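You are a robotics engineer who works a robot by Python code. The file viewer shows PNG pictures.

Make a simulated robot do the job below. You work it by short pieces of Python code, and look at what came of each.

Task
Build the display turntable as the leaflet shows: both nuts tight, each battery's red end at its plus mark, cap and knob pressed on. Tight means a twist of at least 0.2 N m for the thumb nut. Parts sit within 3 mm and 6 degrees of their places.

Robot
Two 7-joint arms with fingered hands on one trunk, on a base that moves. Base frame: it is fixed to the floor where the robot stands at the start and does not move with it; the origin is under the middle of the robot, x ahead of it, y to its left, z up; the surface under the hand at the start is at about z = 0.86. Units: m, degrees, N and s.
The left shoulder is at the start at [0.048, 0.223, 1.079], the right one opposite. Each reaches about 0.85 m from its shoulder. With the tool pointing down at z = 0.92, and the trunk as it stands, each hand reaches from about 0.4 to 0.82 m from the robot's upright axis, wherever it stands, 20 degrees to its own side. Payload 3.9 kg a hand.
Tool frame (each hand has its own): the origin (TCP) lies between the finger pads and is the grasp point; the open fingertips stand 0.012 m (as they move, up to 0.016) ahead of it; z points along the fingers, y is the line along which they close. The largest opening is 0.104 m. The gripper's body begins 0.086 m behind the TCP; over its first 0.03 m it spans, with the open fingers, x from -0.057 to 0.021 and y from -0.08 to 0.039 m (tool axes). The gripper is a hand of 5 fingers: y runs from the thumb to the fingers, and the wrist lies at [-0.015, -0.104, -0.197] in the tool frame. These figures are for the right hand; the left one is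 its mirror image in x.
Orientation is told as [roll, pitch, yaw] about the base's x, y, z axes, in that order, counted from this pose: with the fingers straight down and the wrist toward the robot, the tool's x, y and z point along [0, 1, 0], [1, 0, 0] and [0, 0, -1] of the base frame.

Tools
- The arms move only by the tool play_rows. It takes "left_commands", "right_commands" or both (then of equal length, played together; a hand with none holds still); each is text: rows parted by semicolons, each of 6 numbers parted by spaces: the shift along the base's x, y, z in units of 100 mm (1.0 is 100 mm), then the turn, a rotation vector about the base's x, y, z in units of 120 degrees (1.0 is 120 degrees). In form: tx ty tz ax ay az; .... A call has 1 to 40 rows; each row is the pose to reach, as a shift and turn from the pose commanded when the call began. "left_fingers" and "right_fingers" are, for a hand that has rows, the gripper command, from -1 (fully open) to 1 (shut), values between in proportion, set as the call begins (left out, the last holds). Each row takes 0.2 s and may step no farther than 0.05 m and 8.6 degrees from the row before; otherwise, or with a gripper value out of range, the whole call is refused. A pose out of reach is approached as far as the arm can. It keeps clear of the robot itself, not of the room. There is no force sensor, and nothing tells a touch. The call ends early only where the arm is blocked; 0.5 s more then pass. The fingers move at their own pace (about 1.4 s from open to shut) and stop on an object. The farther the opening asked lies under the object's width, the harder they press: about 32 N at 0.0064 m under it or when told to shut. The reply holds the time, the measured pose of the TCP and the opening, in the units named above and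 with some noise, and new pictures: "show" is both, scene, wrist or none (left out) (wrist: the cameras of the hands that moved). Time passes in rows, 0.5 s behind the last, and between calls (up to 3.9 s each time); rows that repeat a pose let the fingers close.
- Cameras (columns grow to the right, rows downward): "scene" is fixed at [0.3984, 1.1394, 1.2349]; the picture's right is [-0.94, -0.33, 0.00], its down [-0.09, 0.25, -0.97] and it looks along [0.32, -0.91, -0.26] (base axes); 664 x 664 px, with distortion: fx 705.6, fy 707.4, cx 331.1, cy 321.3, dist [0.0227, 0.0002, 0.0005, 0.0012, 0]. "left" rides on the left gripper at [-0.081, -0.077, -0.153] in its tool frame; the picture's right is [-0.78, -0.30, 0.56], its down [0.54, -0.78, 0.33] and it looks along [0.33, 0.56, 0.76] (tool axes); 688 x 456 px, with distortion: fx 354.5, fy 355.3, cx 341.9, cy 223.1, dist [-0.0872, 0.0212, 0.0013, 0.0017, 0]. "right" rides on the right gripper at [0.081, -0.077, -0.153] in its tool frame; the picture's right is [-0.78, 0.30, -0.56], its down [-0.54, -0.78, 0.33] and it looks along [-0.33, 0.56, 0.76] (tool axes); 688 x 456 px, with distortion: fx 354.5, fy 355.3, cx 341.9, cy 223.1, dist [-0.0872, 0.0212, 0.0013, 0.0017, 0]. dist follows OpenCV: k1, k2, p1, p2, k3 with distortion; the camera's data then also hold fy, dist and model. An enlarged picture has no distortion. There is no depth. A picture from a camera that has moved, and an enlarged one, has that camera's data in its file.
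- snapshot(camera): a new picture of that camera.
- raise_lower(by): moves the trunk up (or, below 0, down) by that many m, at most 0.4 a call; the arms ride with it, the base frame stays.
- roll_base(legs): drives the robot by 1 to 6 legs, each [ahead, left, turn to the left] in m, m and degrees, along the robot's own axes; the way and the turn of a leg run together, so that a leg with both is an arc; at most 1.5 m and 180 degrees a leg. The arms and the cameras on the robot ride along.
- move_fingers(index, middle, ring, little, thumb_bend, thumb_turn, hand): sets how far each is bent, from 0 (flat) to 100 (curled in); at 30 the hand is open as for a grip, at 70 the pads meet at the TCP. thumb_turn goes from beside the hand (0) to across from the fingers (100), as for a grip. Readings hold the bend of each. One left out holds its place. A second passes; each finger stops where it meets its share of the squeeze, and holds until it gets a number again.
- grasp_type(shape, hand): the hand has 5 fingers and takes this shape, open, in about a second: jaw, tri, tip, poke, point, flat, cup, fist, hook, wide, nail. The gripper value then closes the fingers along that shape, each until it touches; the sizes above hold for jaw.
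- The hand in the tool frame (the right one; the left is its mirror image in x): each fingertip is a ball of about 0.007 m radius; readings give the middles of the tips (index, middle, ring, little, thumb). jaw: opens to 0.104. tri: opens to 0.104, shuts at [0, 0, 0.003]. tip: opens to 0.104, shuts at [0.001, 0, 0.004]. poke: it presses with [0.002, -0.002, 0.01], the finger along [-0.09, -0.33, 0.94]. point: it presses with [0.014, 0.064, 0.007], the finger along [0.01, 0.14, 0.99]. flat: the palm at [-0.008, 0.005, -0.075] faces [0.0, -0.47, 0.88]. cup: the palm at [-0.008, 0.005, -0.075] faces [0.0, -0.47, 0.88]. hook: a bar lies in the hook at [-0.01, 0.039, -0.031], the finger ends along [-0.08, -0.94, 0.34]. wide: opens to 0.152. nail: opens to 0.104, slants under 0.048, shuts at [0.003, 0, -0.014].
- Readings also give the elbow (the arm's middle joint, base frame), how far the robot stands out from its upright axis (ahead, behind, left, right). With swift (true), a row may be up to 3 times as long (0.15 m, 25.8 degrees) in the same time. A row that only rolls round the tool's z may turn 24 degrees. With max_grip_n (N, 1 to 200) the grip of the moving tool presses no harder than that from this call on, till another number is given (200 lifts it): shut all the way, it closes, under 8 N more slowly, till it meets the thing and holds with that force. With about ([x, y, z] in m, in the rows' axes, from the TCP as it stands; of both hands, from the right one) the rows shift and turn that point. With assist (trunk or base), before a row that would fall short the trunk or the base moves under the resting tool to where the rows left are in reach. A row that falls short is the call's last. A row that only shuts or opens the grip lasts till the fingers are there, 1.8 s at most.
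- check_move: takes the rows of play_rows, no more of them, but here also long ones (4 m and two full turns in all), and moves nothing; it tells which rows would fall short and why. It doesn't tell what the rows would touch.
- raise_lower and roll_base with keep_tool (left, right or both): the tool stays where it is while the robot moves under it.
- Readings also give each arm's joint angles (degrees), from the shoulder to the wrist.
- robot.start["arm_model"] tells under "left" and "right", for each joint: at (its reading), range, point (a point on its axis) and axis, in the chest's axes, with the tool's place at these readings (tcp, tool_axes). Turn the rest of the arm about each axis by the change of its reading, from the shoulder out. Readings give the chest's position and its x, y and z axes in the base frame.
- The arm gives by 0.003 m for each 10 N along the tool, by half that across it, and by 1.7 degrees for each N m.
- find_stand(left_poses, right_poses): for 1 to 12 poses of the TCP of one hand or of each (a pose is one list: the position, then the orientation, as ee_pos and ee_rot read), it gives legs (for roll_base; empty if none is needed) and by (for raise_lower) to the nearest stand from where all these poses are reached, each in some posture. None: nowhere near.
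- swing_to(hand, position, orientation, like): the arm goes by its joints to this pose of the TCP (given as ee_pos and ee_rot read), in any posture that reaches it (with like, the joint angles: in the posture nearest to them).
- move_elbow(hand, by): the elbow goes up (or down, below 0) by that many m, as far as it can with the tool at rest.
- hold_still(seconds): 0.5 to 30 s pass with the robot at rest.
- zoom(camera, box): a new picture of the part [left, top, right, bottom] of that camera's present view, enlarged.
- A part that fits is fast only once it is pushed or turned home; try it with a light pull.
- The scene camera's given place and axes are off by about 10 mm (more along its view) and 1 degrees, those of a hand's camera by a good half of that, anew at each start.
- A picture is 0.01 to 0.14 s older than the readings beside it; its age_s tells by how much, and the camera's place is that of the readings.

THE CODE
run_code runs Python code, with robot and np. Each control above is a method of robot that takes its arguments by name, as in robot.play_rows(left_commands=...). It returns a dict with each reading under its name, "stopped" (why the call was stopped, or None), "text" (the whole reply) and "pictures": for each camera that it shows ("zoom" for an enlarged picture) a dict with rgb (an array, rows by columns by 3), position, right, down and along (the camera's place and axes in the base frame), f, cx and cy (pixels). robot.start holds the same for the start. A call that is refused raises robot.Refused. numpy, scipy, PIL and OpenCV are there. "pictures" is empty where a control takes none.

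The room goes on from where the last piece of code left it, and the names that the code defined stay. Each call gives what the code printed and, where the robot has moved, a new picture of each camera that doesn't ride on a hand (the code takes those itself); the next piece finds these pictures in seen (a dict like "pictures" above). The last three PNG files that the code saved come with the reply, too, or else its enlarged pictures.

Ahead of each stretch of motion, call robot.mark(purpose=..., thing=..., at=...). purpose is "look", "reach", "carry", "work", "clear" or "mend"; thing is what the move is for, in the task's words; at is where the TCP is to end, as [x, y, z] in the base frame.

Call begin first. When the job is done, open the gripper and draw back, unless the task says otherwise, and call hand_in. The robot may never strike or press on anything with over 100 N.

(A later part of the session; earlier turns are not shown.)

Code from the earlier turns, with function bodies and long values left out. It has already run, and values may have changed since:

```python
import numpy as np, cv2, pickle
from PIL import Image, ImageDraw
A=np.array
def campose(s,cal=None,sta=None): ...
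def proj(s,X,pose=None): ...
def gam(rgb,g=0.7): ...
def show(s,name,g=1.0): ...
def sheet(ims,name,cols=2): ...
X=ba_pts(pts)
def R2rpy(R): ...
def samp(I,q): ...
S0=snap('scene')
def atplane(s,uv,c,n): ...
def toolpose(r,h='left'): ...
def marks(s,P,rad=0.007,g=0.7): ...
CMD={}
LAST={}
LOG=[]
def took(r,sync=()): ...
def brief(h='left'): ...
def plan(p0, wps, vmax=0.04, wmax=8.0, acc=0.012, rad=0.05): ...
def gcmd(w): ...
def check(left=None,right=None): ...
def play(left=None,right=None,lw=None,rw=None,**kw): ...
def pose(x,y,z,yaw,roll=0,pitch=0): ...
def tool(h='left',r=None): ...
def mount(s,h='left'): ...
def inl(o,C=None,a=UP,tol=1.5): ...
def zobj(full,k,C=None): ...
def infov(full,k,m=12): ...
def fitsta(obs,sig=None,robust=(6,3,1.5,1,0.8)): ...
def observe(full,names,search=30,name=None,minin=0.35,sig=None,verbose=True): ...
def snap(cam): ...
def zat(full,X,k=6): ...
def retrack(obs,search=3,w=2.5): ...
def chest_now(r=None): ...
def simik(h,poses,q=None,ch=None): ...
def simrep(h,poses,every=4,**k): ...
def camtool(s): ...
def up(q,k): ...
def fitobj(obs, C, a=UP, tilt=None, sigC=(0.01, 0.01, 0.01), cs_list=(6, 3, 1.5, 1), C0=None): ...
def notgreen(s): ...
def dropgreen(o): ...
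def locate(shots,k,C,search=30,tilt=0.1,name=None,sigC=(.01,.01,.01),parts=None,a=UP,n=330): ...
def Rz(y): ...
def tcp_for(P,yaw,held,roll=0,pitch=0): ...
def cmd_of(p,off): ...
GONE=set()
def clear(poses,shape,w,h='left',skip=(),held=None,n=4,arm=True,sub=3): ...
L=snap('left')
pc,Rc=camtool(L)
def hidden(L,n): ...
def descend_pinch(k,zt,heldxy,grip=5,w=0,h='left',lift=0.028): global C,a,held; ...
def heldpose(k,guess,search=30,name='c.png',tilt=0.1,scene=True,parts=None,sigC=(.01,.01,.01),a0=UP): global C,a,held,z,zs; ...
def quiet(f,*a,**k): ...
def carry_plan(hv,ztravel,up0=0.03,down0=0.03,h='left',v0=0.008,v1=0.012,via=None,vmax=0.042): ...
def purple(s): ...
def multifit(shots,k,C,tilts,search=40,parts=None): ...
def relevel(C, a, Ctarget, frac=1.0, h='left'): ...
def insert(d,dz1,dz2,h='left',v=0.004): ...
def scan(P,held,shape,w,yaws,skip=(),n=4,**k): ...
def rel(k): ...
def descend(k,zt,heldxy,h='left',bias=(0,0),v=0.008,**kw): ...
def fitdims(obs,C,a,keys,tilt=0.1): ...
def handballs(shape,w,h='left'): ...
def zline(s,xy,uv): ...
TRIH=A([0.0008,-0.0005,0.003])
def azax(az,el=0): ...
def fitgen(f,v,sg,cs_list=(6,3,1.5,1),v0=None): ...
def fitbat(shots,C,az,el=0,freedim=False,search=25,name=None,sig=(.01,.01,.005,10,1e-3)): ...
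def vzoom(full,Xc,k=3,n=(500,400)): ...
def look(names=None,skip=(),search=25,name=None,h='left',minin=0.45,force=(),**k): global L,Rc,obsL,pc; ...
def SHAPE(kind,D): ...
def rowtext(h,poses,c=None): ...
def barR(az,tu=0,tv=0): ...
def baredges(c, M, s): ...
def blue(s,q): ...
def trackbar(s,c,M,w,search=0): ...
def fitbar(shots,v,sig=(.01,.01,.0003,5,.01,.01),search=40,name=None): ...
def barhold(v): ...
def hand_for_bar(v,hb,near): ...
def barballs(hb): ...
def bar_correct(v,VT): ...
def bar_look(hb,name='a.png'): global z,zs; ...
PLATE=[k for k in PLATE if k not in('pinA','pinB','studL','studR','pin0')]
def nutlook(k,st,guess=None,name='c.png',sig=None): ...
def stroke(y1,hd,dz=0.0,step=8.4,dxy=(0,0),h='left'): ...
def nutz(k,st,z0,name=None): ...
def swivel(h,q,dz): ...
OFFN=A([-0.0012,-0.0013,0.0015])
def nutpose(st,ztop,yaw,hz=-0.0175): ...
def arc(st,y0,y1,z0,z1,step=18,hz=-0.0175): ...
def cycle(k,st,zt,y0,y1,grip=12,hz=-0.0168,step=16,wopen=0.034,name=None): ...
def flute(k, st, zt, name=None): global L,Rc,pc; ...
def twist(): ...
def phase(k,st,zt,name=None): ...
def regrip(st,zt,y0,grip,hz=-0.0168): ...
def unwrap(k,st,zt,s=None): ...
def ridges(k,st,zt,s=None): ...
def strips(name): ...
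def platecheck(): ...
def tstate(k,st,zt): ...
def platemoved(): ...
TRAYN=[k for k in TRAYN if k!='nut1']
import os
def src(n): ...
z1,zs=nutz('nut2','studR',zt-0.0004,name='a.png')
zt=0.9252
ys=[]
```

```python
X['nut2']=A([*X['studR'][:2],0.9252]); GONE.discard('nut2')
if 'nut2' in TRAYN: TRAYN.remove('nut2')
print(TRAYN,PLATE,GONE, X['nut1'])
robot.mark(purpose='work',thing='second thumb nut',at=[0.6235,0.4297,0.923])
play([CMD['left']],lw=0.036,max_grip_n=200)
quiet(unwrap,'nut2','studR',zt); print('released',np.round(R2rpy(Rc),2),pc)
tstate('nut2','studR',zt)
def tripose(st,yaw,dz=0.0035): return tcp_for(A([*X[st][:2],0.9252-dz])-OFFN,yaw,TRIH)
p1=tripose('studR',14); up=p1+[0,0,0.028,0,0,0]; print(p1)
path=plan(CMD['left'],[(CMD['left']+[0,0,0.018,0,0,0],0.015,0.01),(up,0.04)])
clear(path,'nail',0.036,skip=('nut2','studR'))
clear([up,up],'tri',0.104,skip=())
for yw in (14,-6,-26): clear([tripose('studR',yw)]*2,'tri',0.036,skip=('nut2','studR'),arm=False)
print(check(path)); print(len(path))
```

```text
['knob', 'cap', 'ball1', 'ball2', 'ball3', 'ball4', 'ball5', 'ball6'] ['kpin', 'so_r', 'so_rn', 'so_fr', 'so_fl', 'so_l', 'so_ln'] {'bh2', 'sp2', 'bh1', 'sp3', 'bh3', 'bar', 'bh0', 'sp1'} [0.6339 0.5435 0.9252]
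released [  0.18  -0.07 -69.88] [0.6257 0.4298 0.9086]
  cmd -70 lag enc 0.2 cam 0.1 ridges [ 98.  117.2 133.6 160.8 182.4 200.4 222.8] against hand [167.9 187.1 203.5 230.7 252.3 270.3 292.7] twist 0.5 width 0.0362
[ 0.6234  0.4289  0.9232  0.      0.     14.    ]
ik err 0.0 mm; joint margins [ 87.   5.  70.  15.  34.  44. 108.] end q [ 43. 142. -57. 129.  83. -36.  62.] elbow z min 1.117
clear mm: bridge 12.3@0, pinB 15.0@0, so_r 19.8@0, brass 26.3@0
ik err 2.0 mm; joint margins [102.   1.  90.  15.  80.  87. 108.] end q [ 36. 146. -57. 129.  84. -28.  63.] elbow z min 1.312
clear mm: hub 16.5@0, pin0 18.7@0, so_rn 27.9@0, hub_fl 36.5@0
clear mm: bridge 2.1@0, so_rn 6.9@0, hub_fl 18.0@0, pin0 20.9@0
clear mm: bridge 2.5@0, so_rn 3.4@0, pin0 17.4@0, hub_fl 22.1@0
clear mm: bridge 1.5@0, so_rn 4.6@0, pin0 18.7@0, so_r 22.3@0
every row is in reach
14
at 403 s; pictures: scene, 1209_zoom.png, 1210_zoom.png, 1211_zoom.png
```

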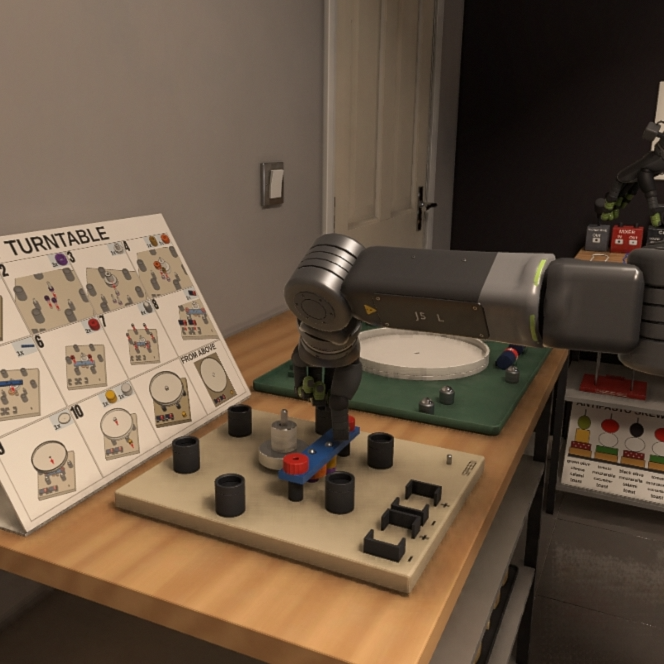

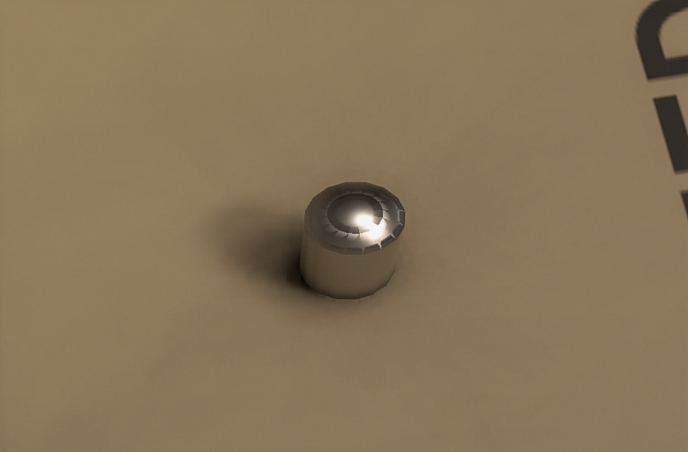

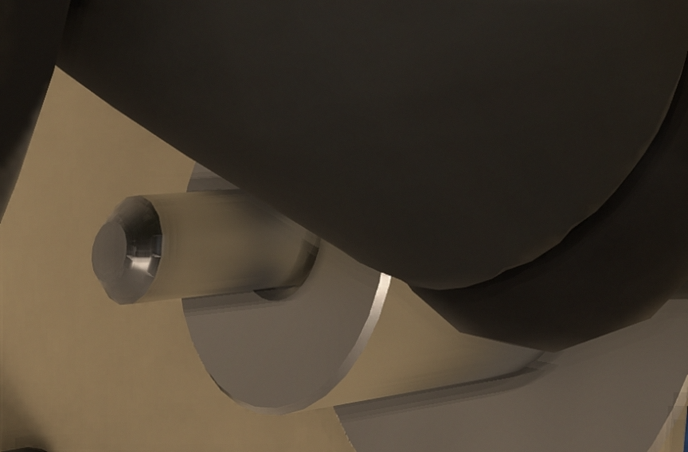

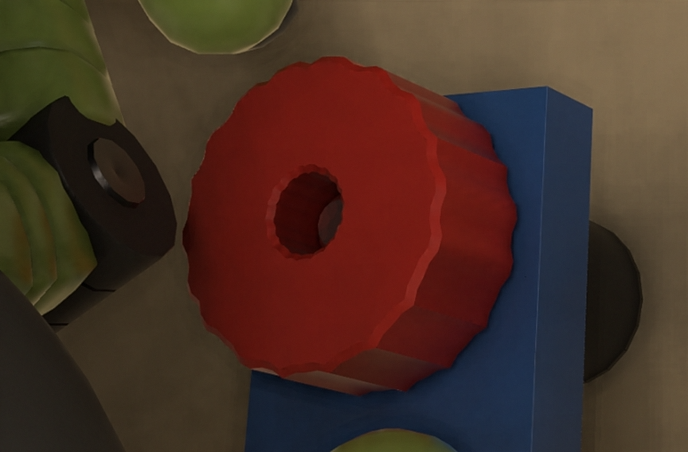

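```python
play(path)
took(robot.grasp_type(shape='tri',hand='left'))
play(plan(CMD['left'],[(p1+[0,0,0.016,0,0,0],0.003)]),lw=0.032)
look(names=PLATE+['pin0'],name=None); brief('left'); print(LAST['left_fingertips'])
print('hold point rel stud',(pc+Rc@TRIH-X['nut2'])*1000)
sheet([gam(zat(L,X['nut2'],3)['rgb']),gam(zat(S0,X['nut2'],6)['rgb'])],'a.png')
```

```text
left inliers {'so_r': 0.76, 'so_fr': 0.79}
  sta mm [-0.1 -0.2 -0.2] deg [-0.06  0.05  0.01]
TCP [0.6218 0.4278 0.9408] [ 0.02 -0.18 13.87] off [-1.6 -1.1  1.6]
t 409.1 left [0.6213, 0.429, 0.9425] [0.0, -0.2, 13.9] cmd [ 0.6234  0.4289  0.9392  0.      0.     14.    ] w 0.0361 idx [-0.0092  0.0234  0.0043] thumb [-0.0009 -0.026   0.0032] q [58.4, 135.7, -61.1, 130.4, 77.4, -48.3, 59.8] elb [0.2539, 0.5404, 1.2236]
[[-0.0092, 0.0234, 0.0043], [0.0086, 0.0253, 0.0041], [0.0252, -0.0067, -0.0553], [0.0357, -0.0083, -0.0622], [-0.0009, -0.026, 0.0032]]
hold point rel stud [-0.3876  0.2365 12.6274]
at 409 s; pictures: scene, a.png
```

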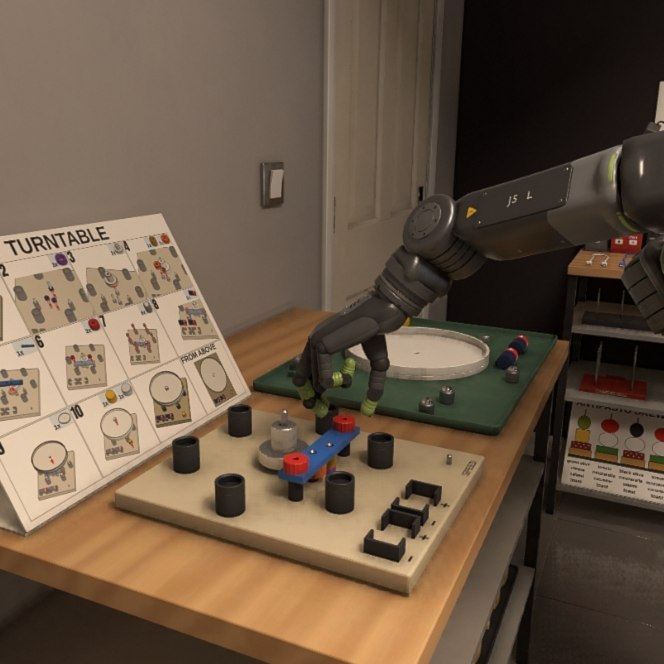

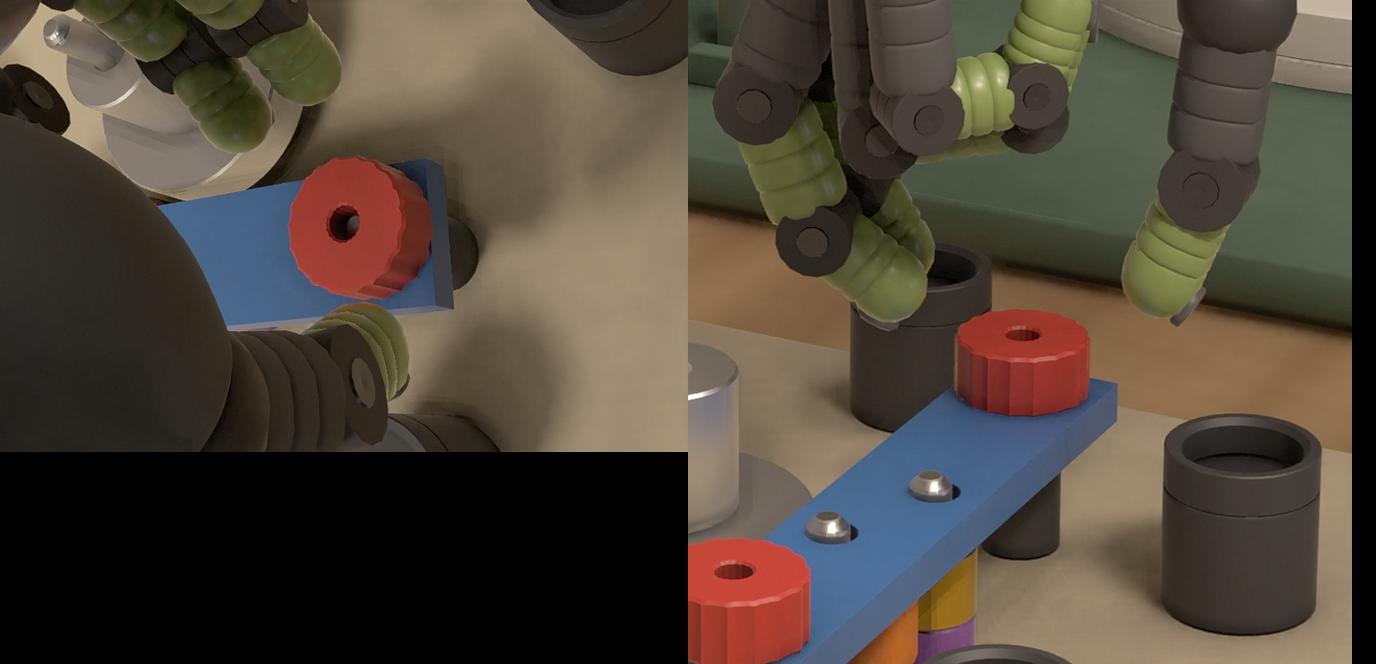

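```python
def tarc(st,y0,y1,step=8,dz=0.0035):
    n=int(np.ceil(abs(y1-y0)/step)); return A([tripose(st,y0+(y1-y0)*u,dz) for u in np.arange(1,n+1)/n])
play(plan(CMD['left'],[(p1,0.008)]))
play([CMD['left']],lw=0,max_grip_n=200)
STRIPS=[]; tstate('nut2','studR',zt); print(np.round(R2rpy(Rc),2),pc,LAST['left_fingertips'])
i0=[gam(zat(L,X['nut2'],4)['rgb']),gam(zat(S0,X['nut2'],6)['rgb'])]
play(tarc('studR',14,-6))
tstate('nut2','studR',zt); print(np.round(R2rpy(Rc),2),pc,LAST['left_fingertips'])
sheet(i0+[gam(zat(L,X['nut2'],4)['rgb']),gam(zat(S0,X['nut2'],6)['rgb'])],'a.png'); print(platemoved())
```

```text
cmd 14 lag enc 0.0 cam -0.0 ridges [215.2 232.4 249.2 268.4 285.6 302. ] against hand [201.2 218.4 235.2 254.4 271.6 288. ] twist -9.0 width 0.0127
[-0.01 -0.34 13.95] [0.624  0.4284 0.9257] [[-0.0092, 0.0079, 0.0048], [0.0085, 0.0114, 0.0045], [0.0252, -0.0067, -0.0553], [0.0358, -0.0077, -0.0608], [-0.0002, -0.0231, 0.0037]]
  cmd -6 lag enc 0.5 cam 0.8 ridges [238.8 254.4] against hand [244.  259.6] twist -6.0 width 0.0035
[-0.31 -0.36 -5.22] [0.622  0.426  0.9323] [[-0.009, 0.0039, 0.0038], [0.0091, 0.0109, 0.0054], [0.0249, -0.0056, -0.064], [0.0362, -0.0077, -0.0692], [-0.003, -0.012, 0.0007]]
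plate [('so_fl', array([ 0. , -0.1]), 0.82), ('so_l', array([ 0., -0.]), 0.83), ('so_fr', array([-0., -0.]), 0.76)]
False
at 413 s; pictures: scene, a.png
```

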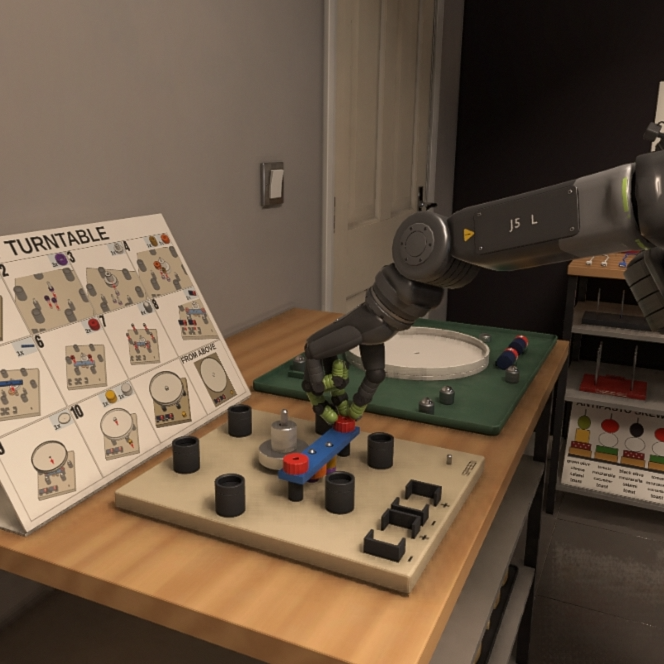

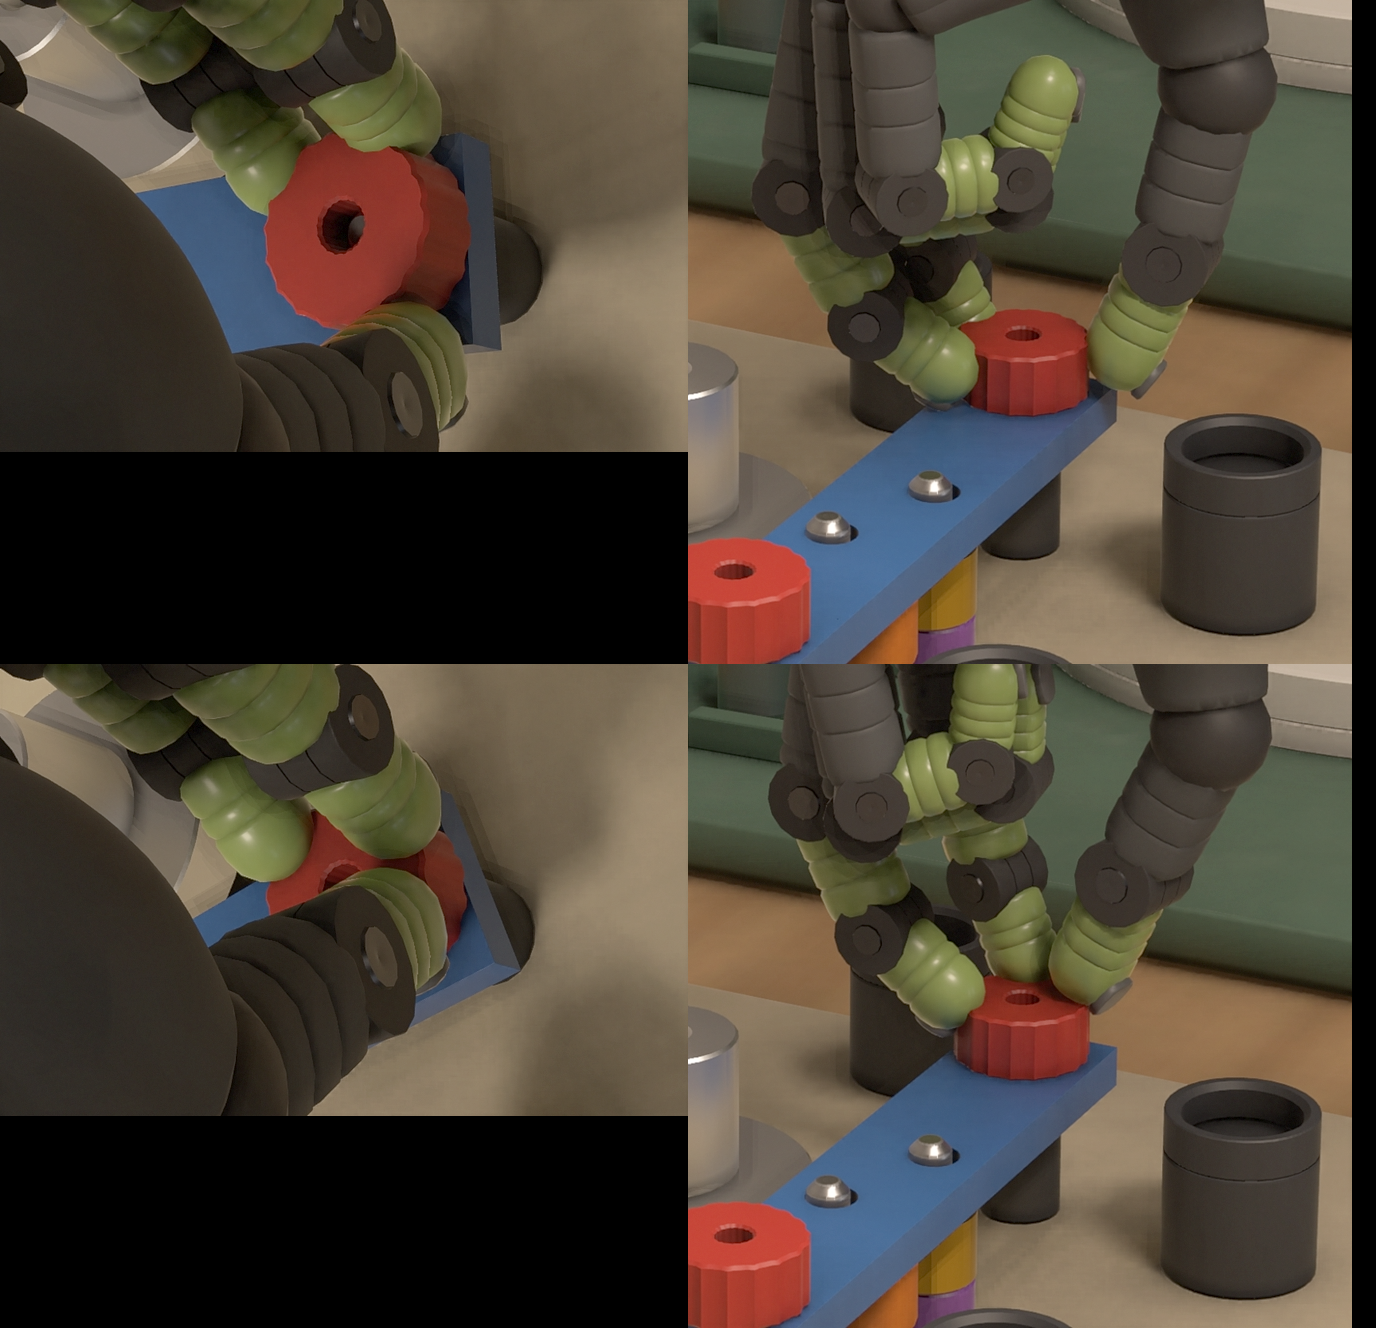

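```python
zs1=zat(S0,X['nut2'],6)
def sidestrip(s,C,rgb=None):
    th=np.radians(np.arange(0,360,0.4)); zz=-np.arange(2,9.5,0.2)*1e-3
    P=C+np.stack([np.cos(th)[None]*0.0127+0*zz[:,None],np.sin(th)[None]*0.0127+0*zz[:,None],zz[:,None]+0*th[None]],-1)
    v=campose(s)[0]-C; a=np.degrees(np.arctan2(v[1],v[0])); i=int(round(a/0.4))
    return np.roll(samp((s['rgb'] if rgb is None else rgb).astype(np.float32),proj(s,P)),225-i,axis=1)[:,:450]
a=sidestrip(zs1,X['nut2'],i0[1]); b=sidestrip(zs1,X['nut2'],gam(zs1['rgb']))
Image.fromarray(np.clip(np.r_[a,b]*1.3,0,255).astype(np.uint8)).resize((1350,300)).save('b.png')
ys=[]
for i in range(3):
    quiet(look,names=PLATE+['pin0']); ys.append(np.r_[R2rpy(Rc),pc*1000])
print(np.round(ys,2),[o['name'] for o in obsL])
for r in LOG[-12:]: print(r['time_s'],r['left_ee_pos'],r['left_ee_rot'],r['left_gripper_width'])
```

```text
[[ -0.32  -0.36  -5.22 622.01 426.05 932.27]
 [ -0.32  -0.37  -5.22 622.02 426.05 932.26]
 [ -0.32  -0.36  -5.22 622.02 426.05 932.26]] ['so_rn', 'so_r', 'so_fr']
394.2 [0.623, 0.4288, 0.909] [0.2, 0.1, -124.9] 0.0341
397.1 [0.621, 0.4312, 0.9102] [0.0, -0.4, 19.8] 0.0341
398.6 [0.6207, 0.4307, 0.9103] [-0.1, -0.2, 20.3] 0.0184
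400.5 [0.6247, 0.4328, 0.9106] [-0.1, -0.4, -39.4] 0.0169
401.8 [0.6233, 0.429, 0.9119] [0.2, -0.6, -69.9] 0.0166
403.3 [0.6243, 0.4303, 0.91] [0.2, -0.3, -69.8] 0.0362
406.7 [0.6232, 0.4287, 0.9542] [0.1, -0.2, 13.9] 0.0363
407.6 [0.6232, 0.4289, 0.9542] [0.1, -0.2, 13.9] 0.0937
409.1 [0.6213, 0.429, 0.9425] [0.0, -0.2, 13.9] 0.0361
410.1 [0.6221, 0.4276, 0.9249] [0.1, -0.1, 13.9] 0.0325
411.5 [0.6243, 0.4294, 0.9272] [0.0, -0.4, 14.0] 0.0127
412.6 [0.6209, 0.4265, 0.9328] [-0.2, -0.5, -5.5] 0.0035
at 413 s; pictures: b.png
```

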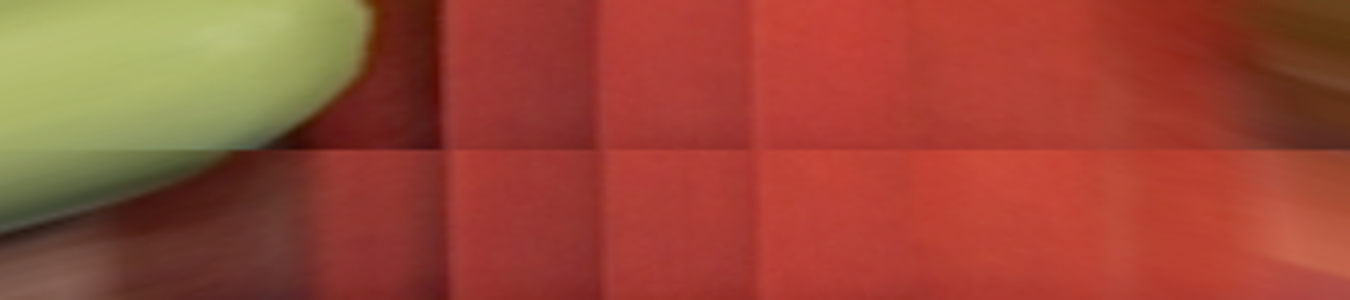

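```python
play([CMD['left']],lw=0.033)
ys=[]
for i in range(2):
    quiet(look,names=PLATE+['pin0']); ys.append(np.r_[R2rpy(Rc),pc*1000])
print(np.round(ys,2),[o['name'] for o in obsL]); brief('left')
zs2=zat(S0,X['nut2'],6); c=sidestrip(zs2,X['nut2'],gam(zs2['rgb']))
Image.fromarray(np.clip(np.r_[a,b,c]*1.3,0,255).astype(np.uint8)).resize((1350,300)).save('b.png')
sheet([gam(zat(L,X['nut2'],4)['rgb']),gam(zs2['rgb'])],'a.png')
```

```text
[[ -0.15  -0.22  -5.82 621.82 427.37 924.94]
 [ -0.15  -0.22  -5.82 621.82 427.37 924.95]] ['so_r', 'so_fr']
t 413.9 left [0.6208, 0.4281, 0.9265] [-0.2, -0.4, -5.8] cmd [ 0.6231  0.4287  0.9232  0.      0.     -6.    ] w 0.034 idx [-0.0084  0.0243  0.0043] thumb [ 0.0004 -0.0245  0.0035] q [62.6, 135.7, -68.9, 126.0, 91.2, -37.1, 26.5] elb [0.2423, 0.5465, 1.21]
at 414 s; pictures: scene, b.png, a.png
```

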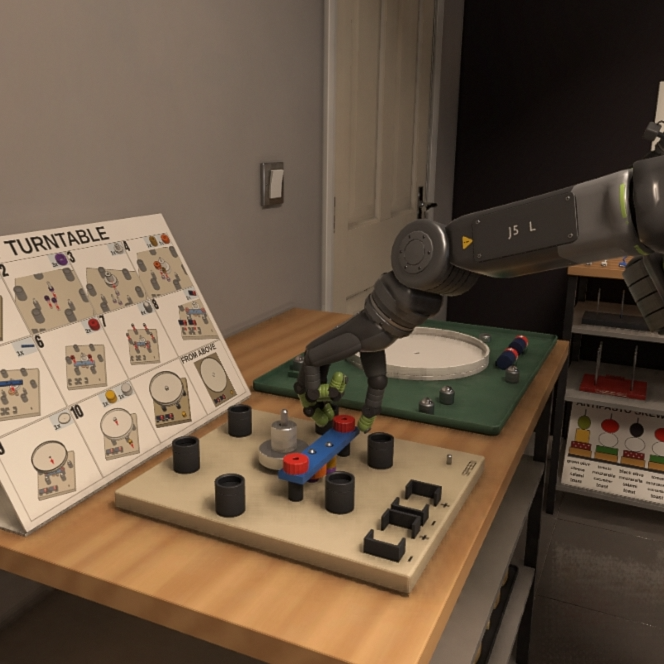

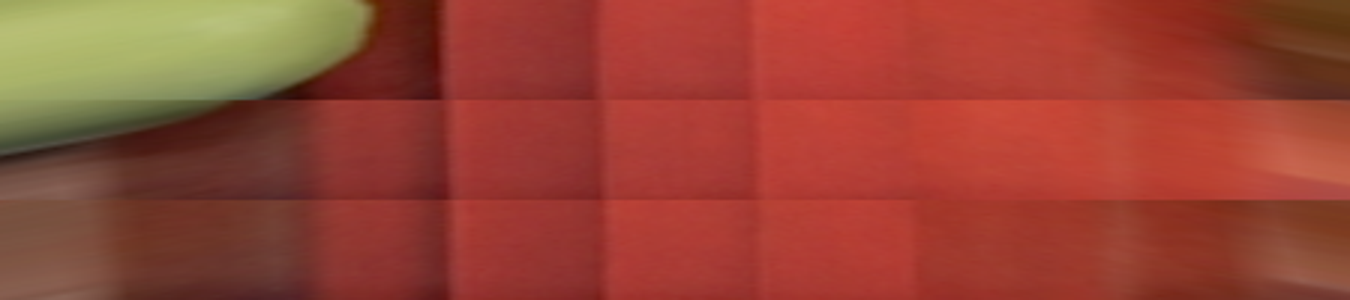

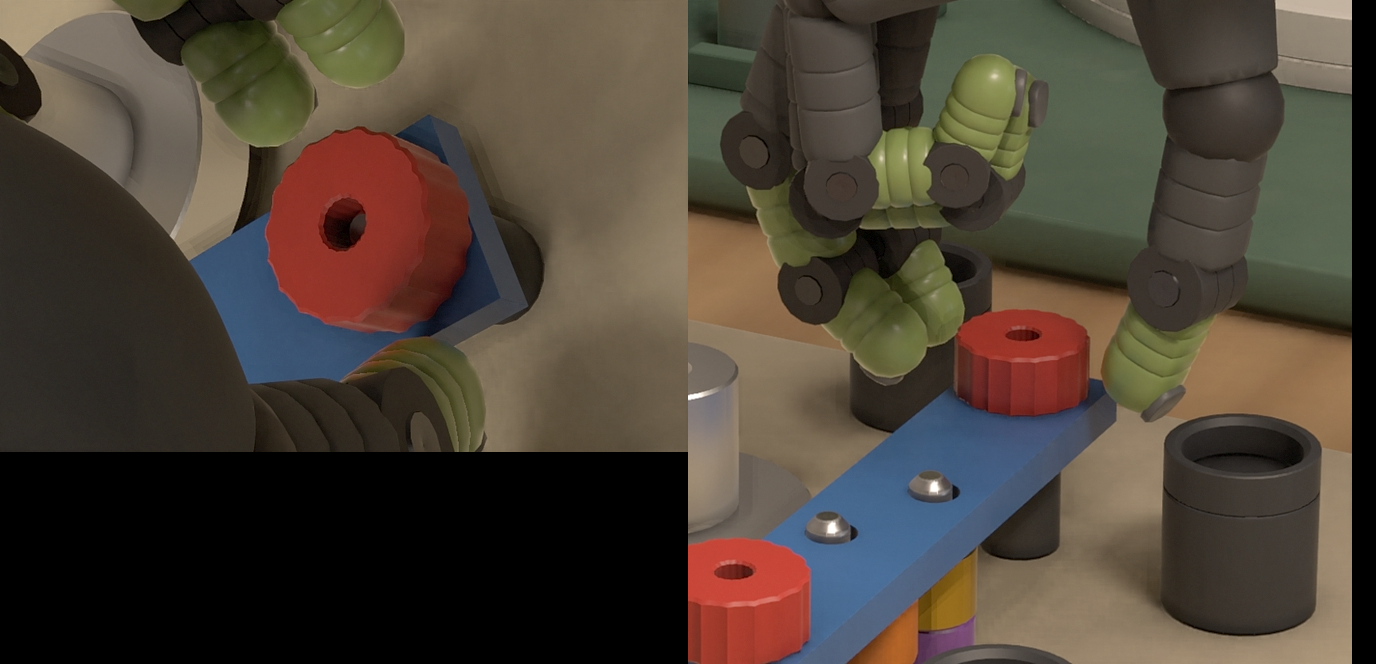

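```python
fs_=sorted(os.listdir('pics'),key=lambda f:os.path.getmtime('pics/'+f))[-90:]
sc=[f for f in fs_ if f.endswith('png') and Image.open('pics/'+f).size==(664,664)]
print(sc)
ims=[]
for f in sc:
    I=np.asarray(Image.open('pics/'+f).convert('RGB'))
    if (I[370:400,310:350,0].mean()>1.8*I[370:400,310:350,1].mean()) and I[560:640,20:100,0].mean()>1.8*I[560:640,20:100,1].mean(): ims.append((f,sidestrip(zs2,X['nut2'],gam(I))))
print([f for f,_ in ims])
Image.fromarray(np.clip(np.concatenate([s for f,s in ims])*1.3,0,255).astype(np.uint8)).resize((1350,80*len(ims))).save('b.png')
```

```text
['1155_zoom.png', '499_zoom.png', '019_zoom.png', '272_scene.png', '386_zoom.png', '015_zoom.png', '124_zoom.png', '341_zoom.png', '1046_zoom.png', '797_zoom.png', '814_scene.png', '1050_scene.png', '640_zoom.png', '542_zoom.png', '123_zoom.png']
[]
Traceback (most recent call last):
  File "code125", line 9, in <module>
    Image.fromarray(np.clip(np.concatenate([s for f,s in ims])*1.3,0,255).astype(np.uint8)).resize((1350,80*len(ims))).save('b.png')
                            ~~~~~~~~~~~~~~^^^^^^^^^^^^^^^^^^^^
ValueError: need at least one array to concatenate
at 414 s; pictures: none, as the robot has not moved
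```

```python
fs_=sorted([f for f in os.listdir('pics') if f.endswith('png')],key=lambda f:int(f.split('_')[0]))[-90:]
sc=[f for f in fs_ if 'zoom' in f and Image.open('pics/'+f).size==(664,664)]
print(sc)
ims=[]
for f in sc:
    I=np.asarray(Image.open('pics/'+f).convert('RGB'))
    if I[560:640,20:100,0].mean()>1.8*I[560:640,20:100,1].mean(): ims.append((f,sidestrip(zs2,X['nut2'],gam(I))))
print([f for f,_ in ims])
Image.fromarray(np.clip(np.concatenate([s for f,s in ims])*1.3,0,255).astype(np.uint8)).resize((1350,80*len(ims))).save('b.png')
```

```text
['1168_zoom.png', '1175_zoom.png', '1182_zoom.png', '1183_zoom.png', '1184_zoom.png', '1221_zoom.png', '1231_zoom.png', '1239_zoom.png', '1240_zoom.png', '1241_zoom.png', '1242_zoom.png', '1244_zoom.png', '1264_zoom.png']
['1168_zoom.png', '1175_zoom.png', '1221_zoom.png', '1231_zoom.png', '1239_zoom.png', '1244_zoom.png', '1264_zoom.png']
at 414 s; pictures: b.png
```

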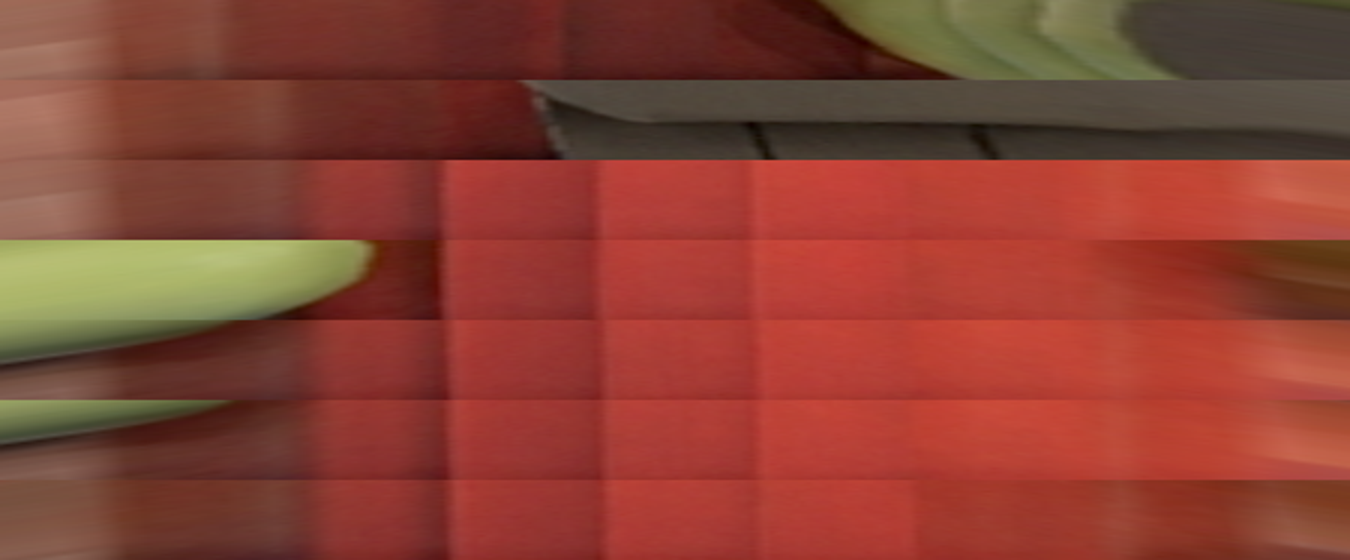

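```python
p1=tripose('studL',14)
path=plan(CMD['left'],[(CMD['left']+[0,0,0.030,0,0,0],0.015,0.012),(p1+[0,0,0.030,0,0,0],0.04,0.012),(p1+[0,0,0.014,0,0,0],0.012)])
clear(path,'tri',0.034,skip=()); print(check(path),len(path))
for yw in (14,-6,-16): clear([tripose('studL',yw)]*2,'tri',0.034,skip=('nut1','studL'),arm=False)
robot.mark(purpose='reach',thing='first thumb nut',at=[round(float(v),4) for v in p1[:3]])
play(path,lw=0.032)
look(names=PLATE+['pin0']); print('hold point rel nut',(pc+Rc@TRIH-X['nut1'])*1000)
n1a=zat(S0,X['nut1'],6)
sheet([gam(zat(L,X['nut1'],3)['rgb']),gam(n1a['rgb'])],'a.png')
```

```text
ik err 0.0 mm; joint margins [108.   9.  75.  19.  68.  73. 141.] end q [ 61. 137. -72. 111.  93. -39.  31.] elbow z min 1.210
clear mm: nut2 2.5@0, nut1 3.9@6, pin0 9.5@3, bridge 10.7@0
every row is in reach 7
clear mm: bridge 0.4@0, so_ln 5.7@0, so_l 21.3@0, orange 23.6@0
clear mm: bridge 1.7@0, so_ln 4.4@0, orange 23.6@0, hub_fl 24.1@0
clear mm: bridge 1.9@0, so_ln 5.5@0, orange 20.1@0, hub_fl 21.7@0
left inliers {'pin0': 0.56, 'so_rn': 0.86, 'so_fr': 0.8, 'so_fl': 0.8}
  sta mm [ 1.  -2.   0.4] deg [-0.11 -0.2   0.04]
TCP [0.6346 0.5429 0.9382] [-0.01  0.04 13.82] off [-1.2 -1.2  1. ]
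hold point rel nut [0.0442 0.0946 9.9988]
at 416 s; pictures: scene, a.png
```

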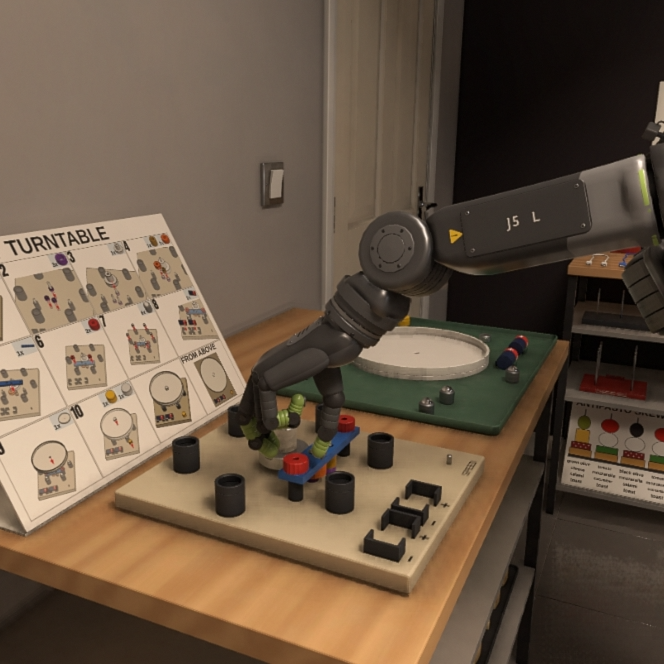

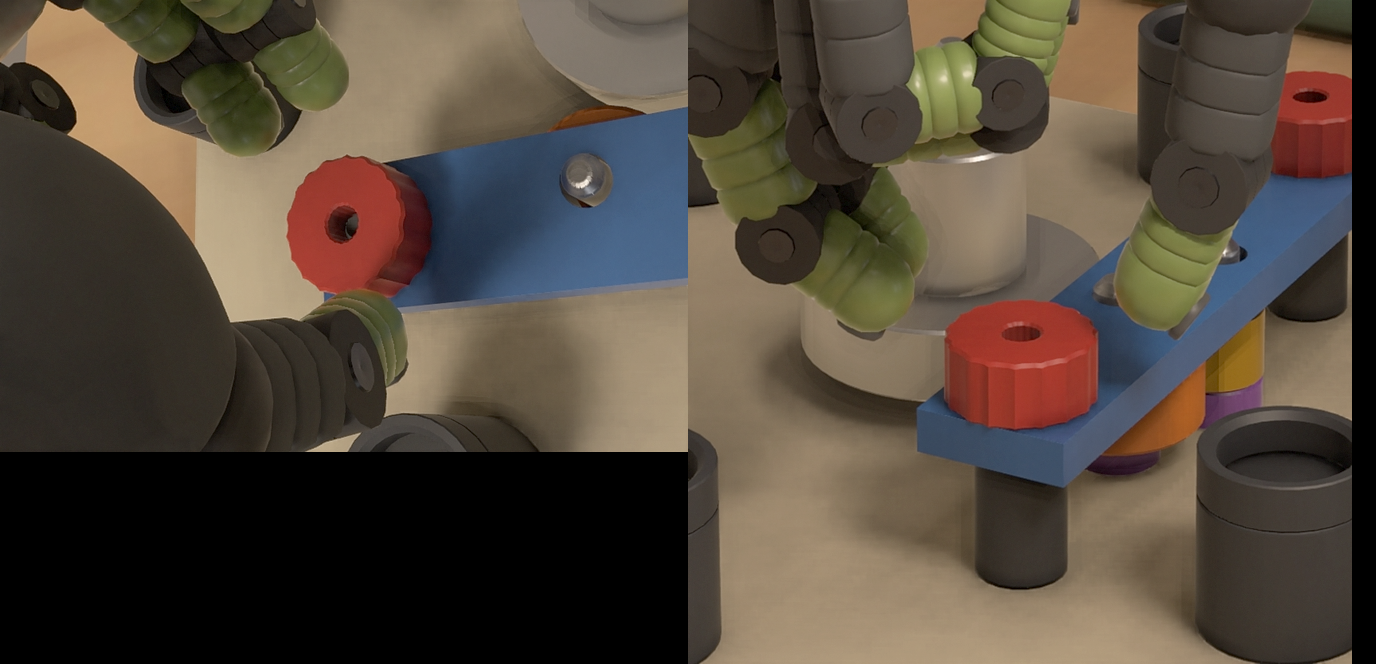

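```python
robot.mark(purpose='work',thing='first thumb nut',at=[round(float(v),4) for v in tripose('studL',-10)[:3]])
play(plan(CMD['left'],[(p1,0.008)]))
play([CMD['left']],lw=0,max_grip_n=200)
SS=[sidestrip(n1a,X['nut1'],gam(n1a['rgb']))]; ims=[]
def rec():
    quiet(look,names=PLATE+['pin0']); print('cmd',CMD['left'][5],'cam',np.round(R2rpy(Rc),2),np.round(pc*1000,1),'w',LAST['left_gripper_width'],[o['name'] for o in obsL])
    z=zat(S0,X['nut1'],6); SS.append(sidestrip(z,X['nut1'],gam(z['rgb']))); ims.append(gam(z['rgb']))
rec()
for y0,y1 in ((14,2),(2,-10)):
    play(tarc('studL',y0,y1,step=6)); rec()
Image.fromarray(np.clip(np.concatenate(SS)*1.3,0,255).astype(np.uint8)).resize((1350,80*len(SS))).save('b.png'); sheet(ims[1:],'a.png'); print(platemoved())
```

```text
cmd 14.0 cam [ 0.06  0.04 13.88] [633.4 543.  924.3] w 0.0189 ['pin0', 'so_rn', 'so_fr', 'so_fl']
cmd 2.0 cam [0.07 0.07 2.59] [633.8 542.9 924.5] w 0.0166 ['so_rn', 'pin0', 'so_r', 'so_fr', 'so_fl']
cmd -10.0 cam [ 0.28 -0.1  -9.44] [633.9 544.2 924.5] w 0.0162 ['so_rn', 'pin0', 'so_ln', 'so_r', 'so_fr', 'so_fl']
plate [('so_fl', array([ 0. , -0.1]), 0.81), ('so_l', array([ 0. , -0.1]), 0.73), ('so_fr', array([-0.1, -0.1]), 0.62)]
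False
at 420 s; pictures: scene, b.png, a.png
```

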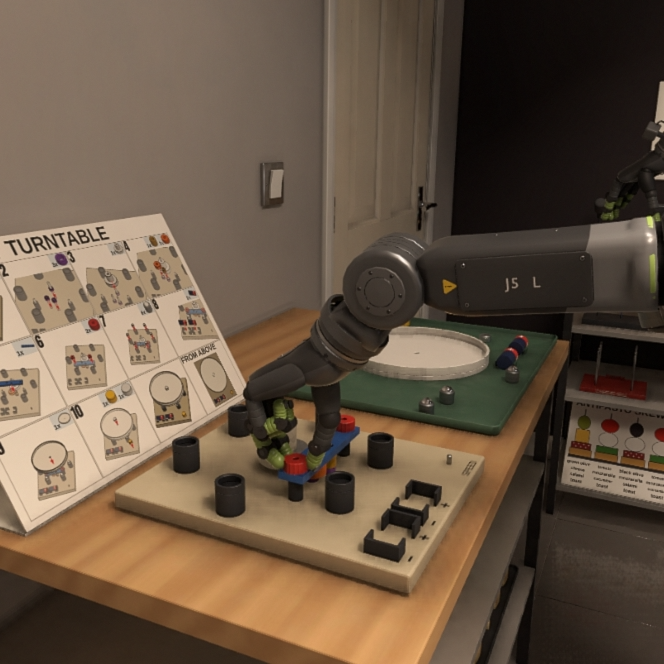

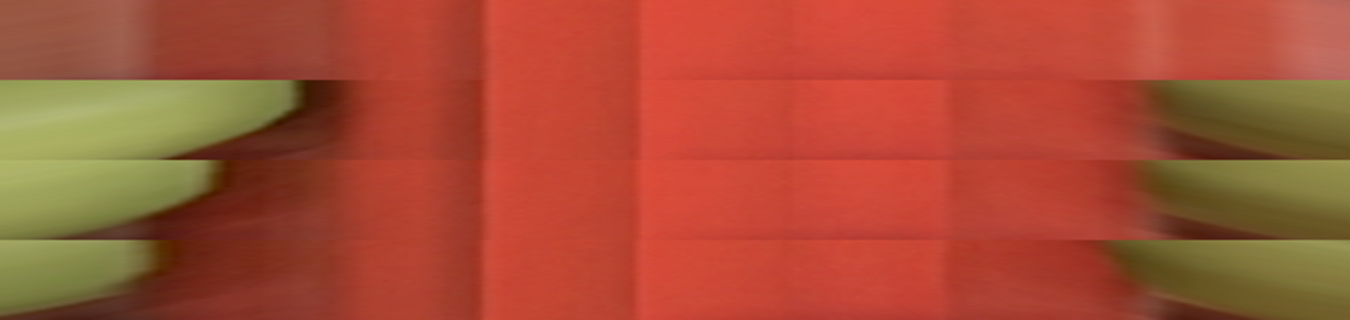

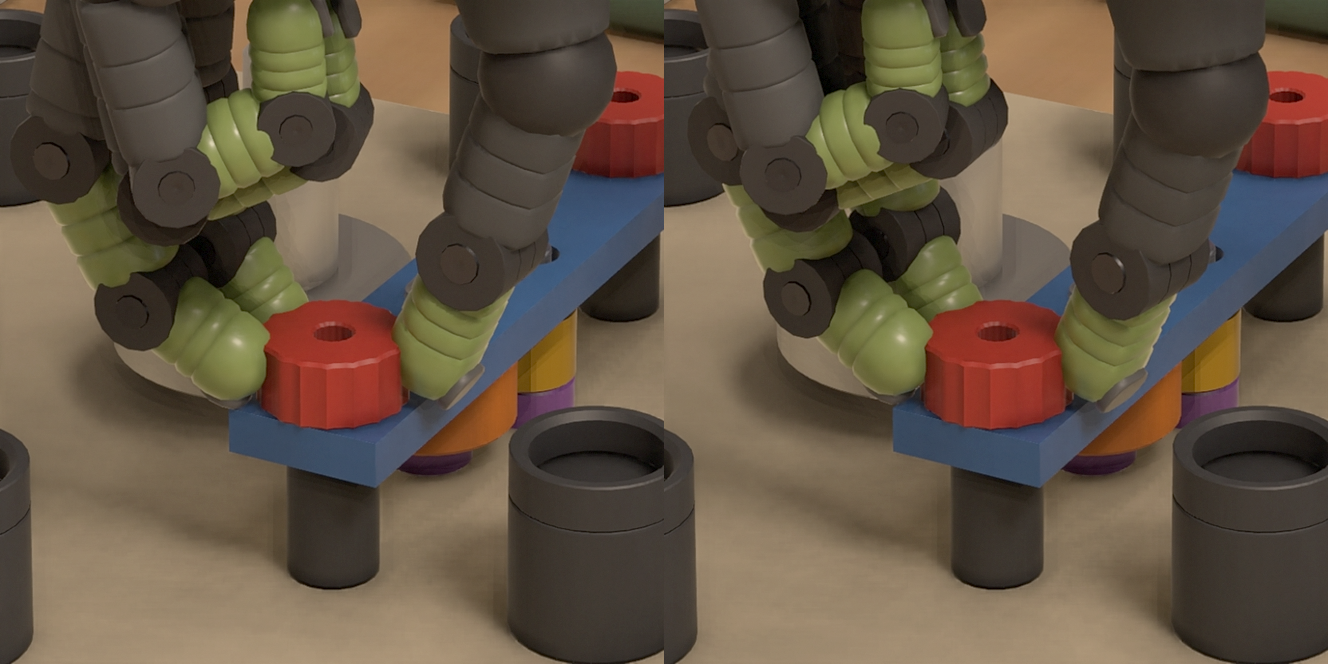

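```python
robot.mark(purpose='clear',thing='first thumb nut',at=[round(float(v),4) for v in CMD['left'][:3]])
play([CMD['left']],lw=0.033); rec()
Image.fromarray(np.clip(np.concatenate(SS)*1.3,0,255).astype(np.uint8)).resize((1350,80*len(SS))).save('b.png')
print(LAST['left_fingertips'])
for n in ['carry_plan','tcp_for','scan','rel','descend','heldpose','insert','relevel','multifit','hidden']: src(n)
```

```text
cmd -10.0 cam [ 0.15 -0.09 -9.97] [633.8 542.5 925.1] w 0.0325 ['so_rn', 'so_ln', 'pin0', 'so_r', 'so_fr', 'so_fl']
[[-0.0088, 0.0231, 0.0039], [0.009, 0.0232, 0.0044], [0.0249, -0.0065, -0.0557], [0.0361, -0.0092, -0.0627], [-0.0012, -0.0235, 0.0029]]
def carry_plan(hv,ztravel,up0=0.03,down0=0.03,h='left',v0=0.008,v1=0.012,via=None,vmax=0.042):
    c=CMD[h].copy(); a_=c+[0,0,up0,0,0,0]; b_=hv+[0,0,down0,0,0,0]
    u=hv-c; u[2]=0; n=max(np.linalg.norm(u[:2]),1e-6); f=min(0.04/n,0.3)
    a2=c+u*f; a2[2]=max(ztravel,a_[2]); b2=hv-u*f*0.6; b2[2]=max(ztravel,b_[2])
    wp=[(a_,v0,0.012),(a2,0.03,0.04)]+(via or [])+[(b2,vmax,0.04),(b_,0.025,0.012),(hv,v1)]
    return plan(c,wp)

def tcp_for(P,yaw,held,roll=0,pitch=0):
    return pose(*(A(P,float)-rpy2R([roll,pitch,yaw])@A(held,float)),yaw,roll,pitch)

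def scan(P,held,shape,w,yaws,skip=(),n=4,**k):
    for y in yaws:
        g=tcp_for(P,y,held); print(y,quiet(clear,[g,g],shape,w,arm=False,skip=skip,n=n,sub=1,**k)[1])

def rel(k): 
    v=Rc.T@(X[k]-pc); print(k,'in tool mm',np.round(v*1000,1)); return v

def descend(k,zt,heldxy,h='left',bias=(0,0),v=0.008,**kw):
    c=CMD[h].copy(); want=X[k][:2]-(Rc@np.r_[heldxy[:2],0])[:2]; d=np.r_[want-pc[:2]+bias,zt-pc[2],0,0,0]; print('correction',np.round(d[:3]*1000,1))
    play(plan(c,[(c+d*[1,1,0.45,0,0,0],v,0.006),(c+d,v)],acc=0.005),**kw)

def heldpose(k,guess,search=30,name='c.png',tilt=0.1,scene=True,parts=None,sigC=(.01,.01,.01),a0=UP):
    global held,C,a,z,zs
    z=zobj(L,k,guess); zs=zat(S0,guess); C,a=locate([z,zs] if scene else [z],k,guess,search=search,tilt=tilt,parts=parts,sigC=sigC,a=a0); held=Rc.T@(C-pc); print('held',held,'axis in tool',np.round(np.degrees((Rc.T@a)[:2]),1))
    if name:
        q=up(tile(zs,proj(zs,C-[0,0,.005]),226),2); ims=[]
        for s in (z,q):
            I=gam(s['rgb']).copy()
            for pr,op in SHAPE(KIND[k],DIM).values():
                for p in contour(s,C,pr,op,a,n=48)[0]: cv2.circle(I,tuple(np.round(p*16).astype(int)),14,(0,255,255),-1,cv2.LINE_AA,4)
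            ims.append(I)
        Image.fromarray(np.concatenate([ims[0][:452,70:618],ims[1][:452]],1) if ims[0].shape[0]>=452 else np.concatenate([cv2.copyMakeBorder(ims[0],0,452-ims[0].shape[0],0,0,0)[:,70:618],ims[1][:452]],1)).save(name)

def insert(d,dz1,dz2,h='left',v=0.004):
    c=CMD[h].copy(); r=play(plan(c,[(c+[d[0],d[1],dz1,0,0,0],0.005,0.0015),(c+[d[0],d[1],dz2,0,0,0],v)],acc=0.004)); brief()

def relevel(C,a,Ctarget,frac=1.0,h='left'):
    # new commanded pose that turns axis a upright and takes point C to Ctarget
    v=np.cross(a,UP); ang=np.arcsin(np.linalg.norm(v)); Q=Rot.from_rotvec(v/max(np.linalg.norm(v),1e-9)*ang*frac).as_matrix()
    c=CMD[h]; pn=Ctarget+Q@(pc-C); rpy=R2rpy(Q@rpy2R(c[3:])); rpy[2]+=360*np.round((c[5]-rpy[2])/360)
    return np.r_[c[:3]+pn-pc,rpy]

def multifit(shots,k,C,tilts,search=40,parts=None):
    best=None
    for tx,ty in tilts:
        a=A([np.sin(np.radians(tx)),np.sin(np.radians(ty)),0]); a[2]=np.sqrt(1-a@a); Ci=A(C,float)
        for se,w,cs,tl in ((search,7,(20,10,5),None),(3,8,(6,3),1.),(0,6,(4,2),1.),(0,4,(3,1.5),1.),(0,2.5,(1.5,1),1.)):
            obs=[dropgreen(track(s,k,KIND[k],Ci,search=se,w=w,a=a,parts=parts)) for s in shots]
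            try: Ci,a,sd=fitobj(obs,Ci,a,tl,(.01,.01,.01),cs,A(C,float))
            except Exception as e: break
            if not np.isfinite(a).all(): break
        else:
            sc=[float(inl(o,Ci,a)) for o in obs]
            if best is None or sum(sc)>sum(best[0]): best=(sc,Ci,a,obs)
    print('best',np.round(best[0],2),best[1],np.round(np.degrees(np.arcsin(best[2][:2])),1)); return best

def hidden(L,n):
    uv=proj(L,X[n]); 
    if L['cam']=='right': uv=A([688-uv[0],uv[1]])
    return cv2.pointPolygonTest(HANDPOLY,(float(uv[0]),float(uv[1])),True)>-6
at 421 s; pictures: scene, b.png
```

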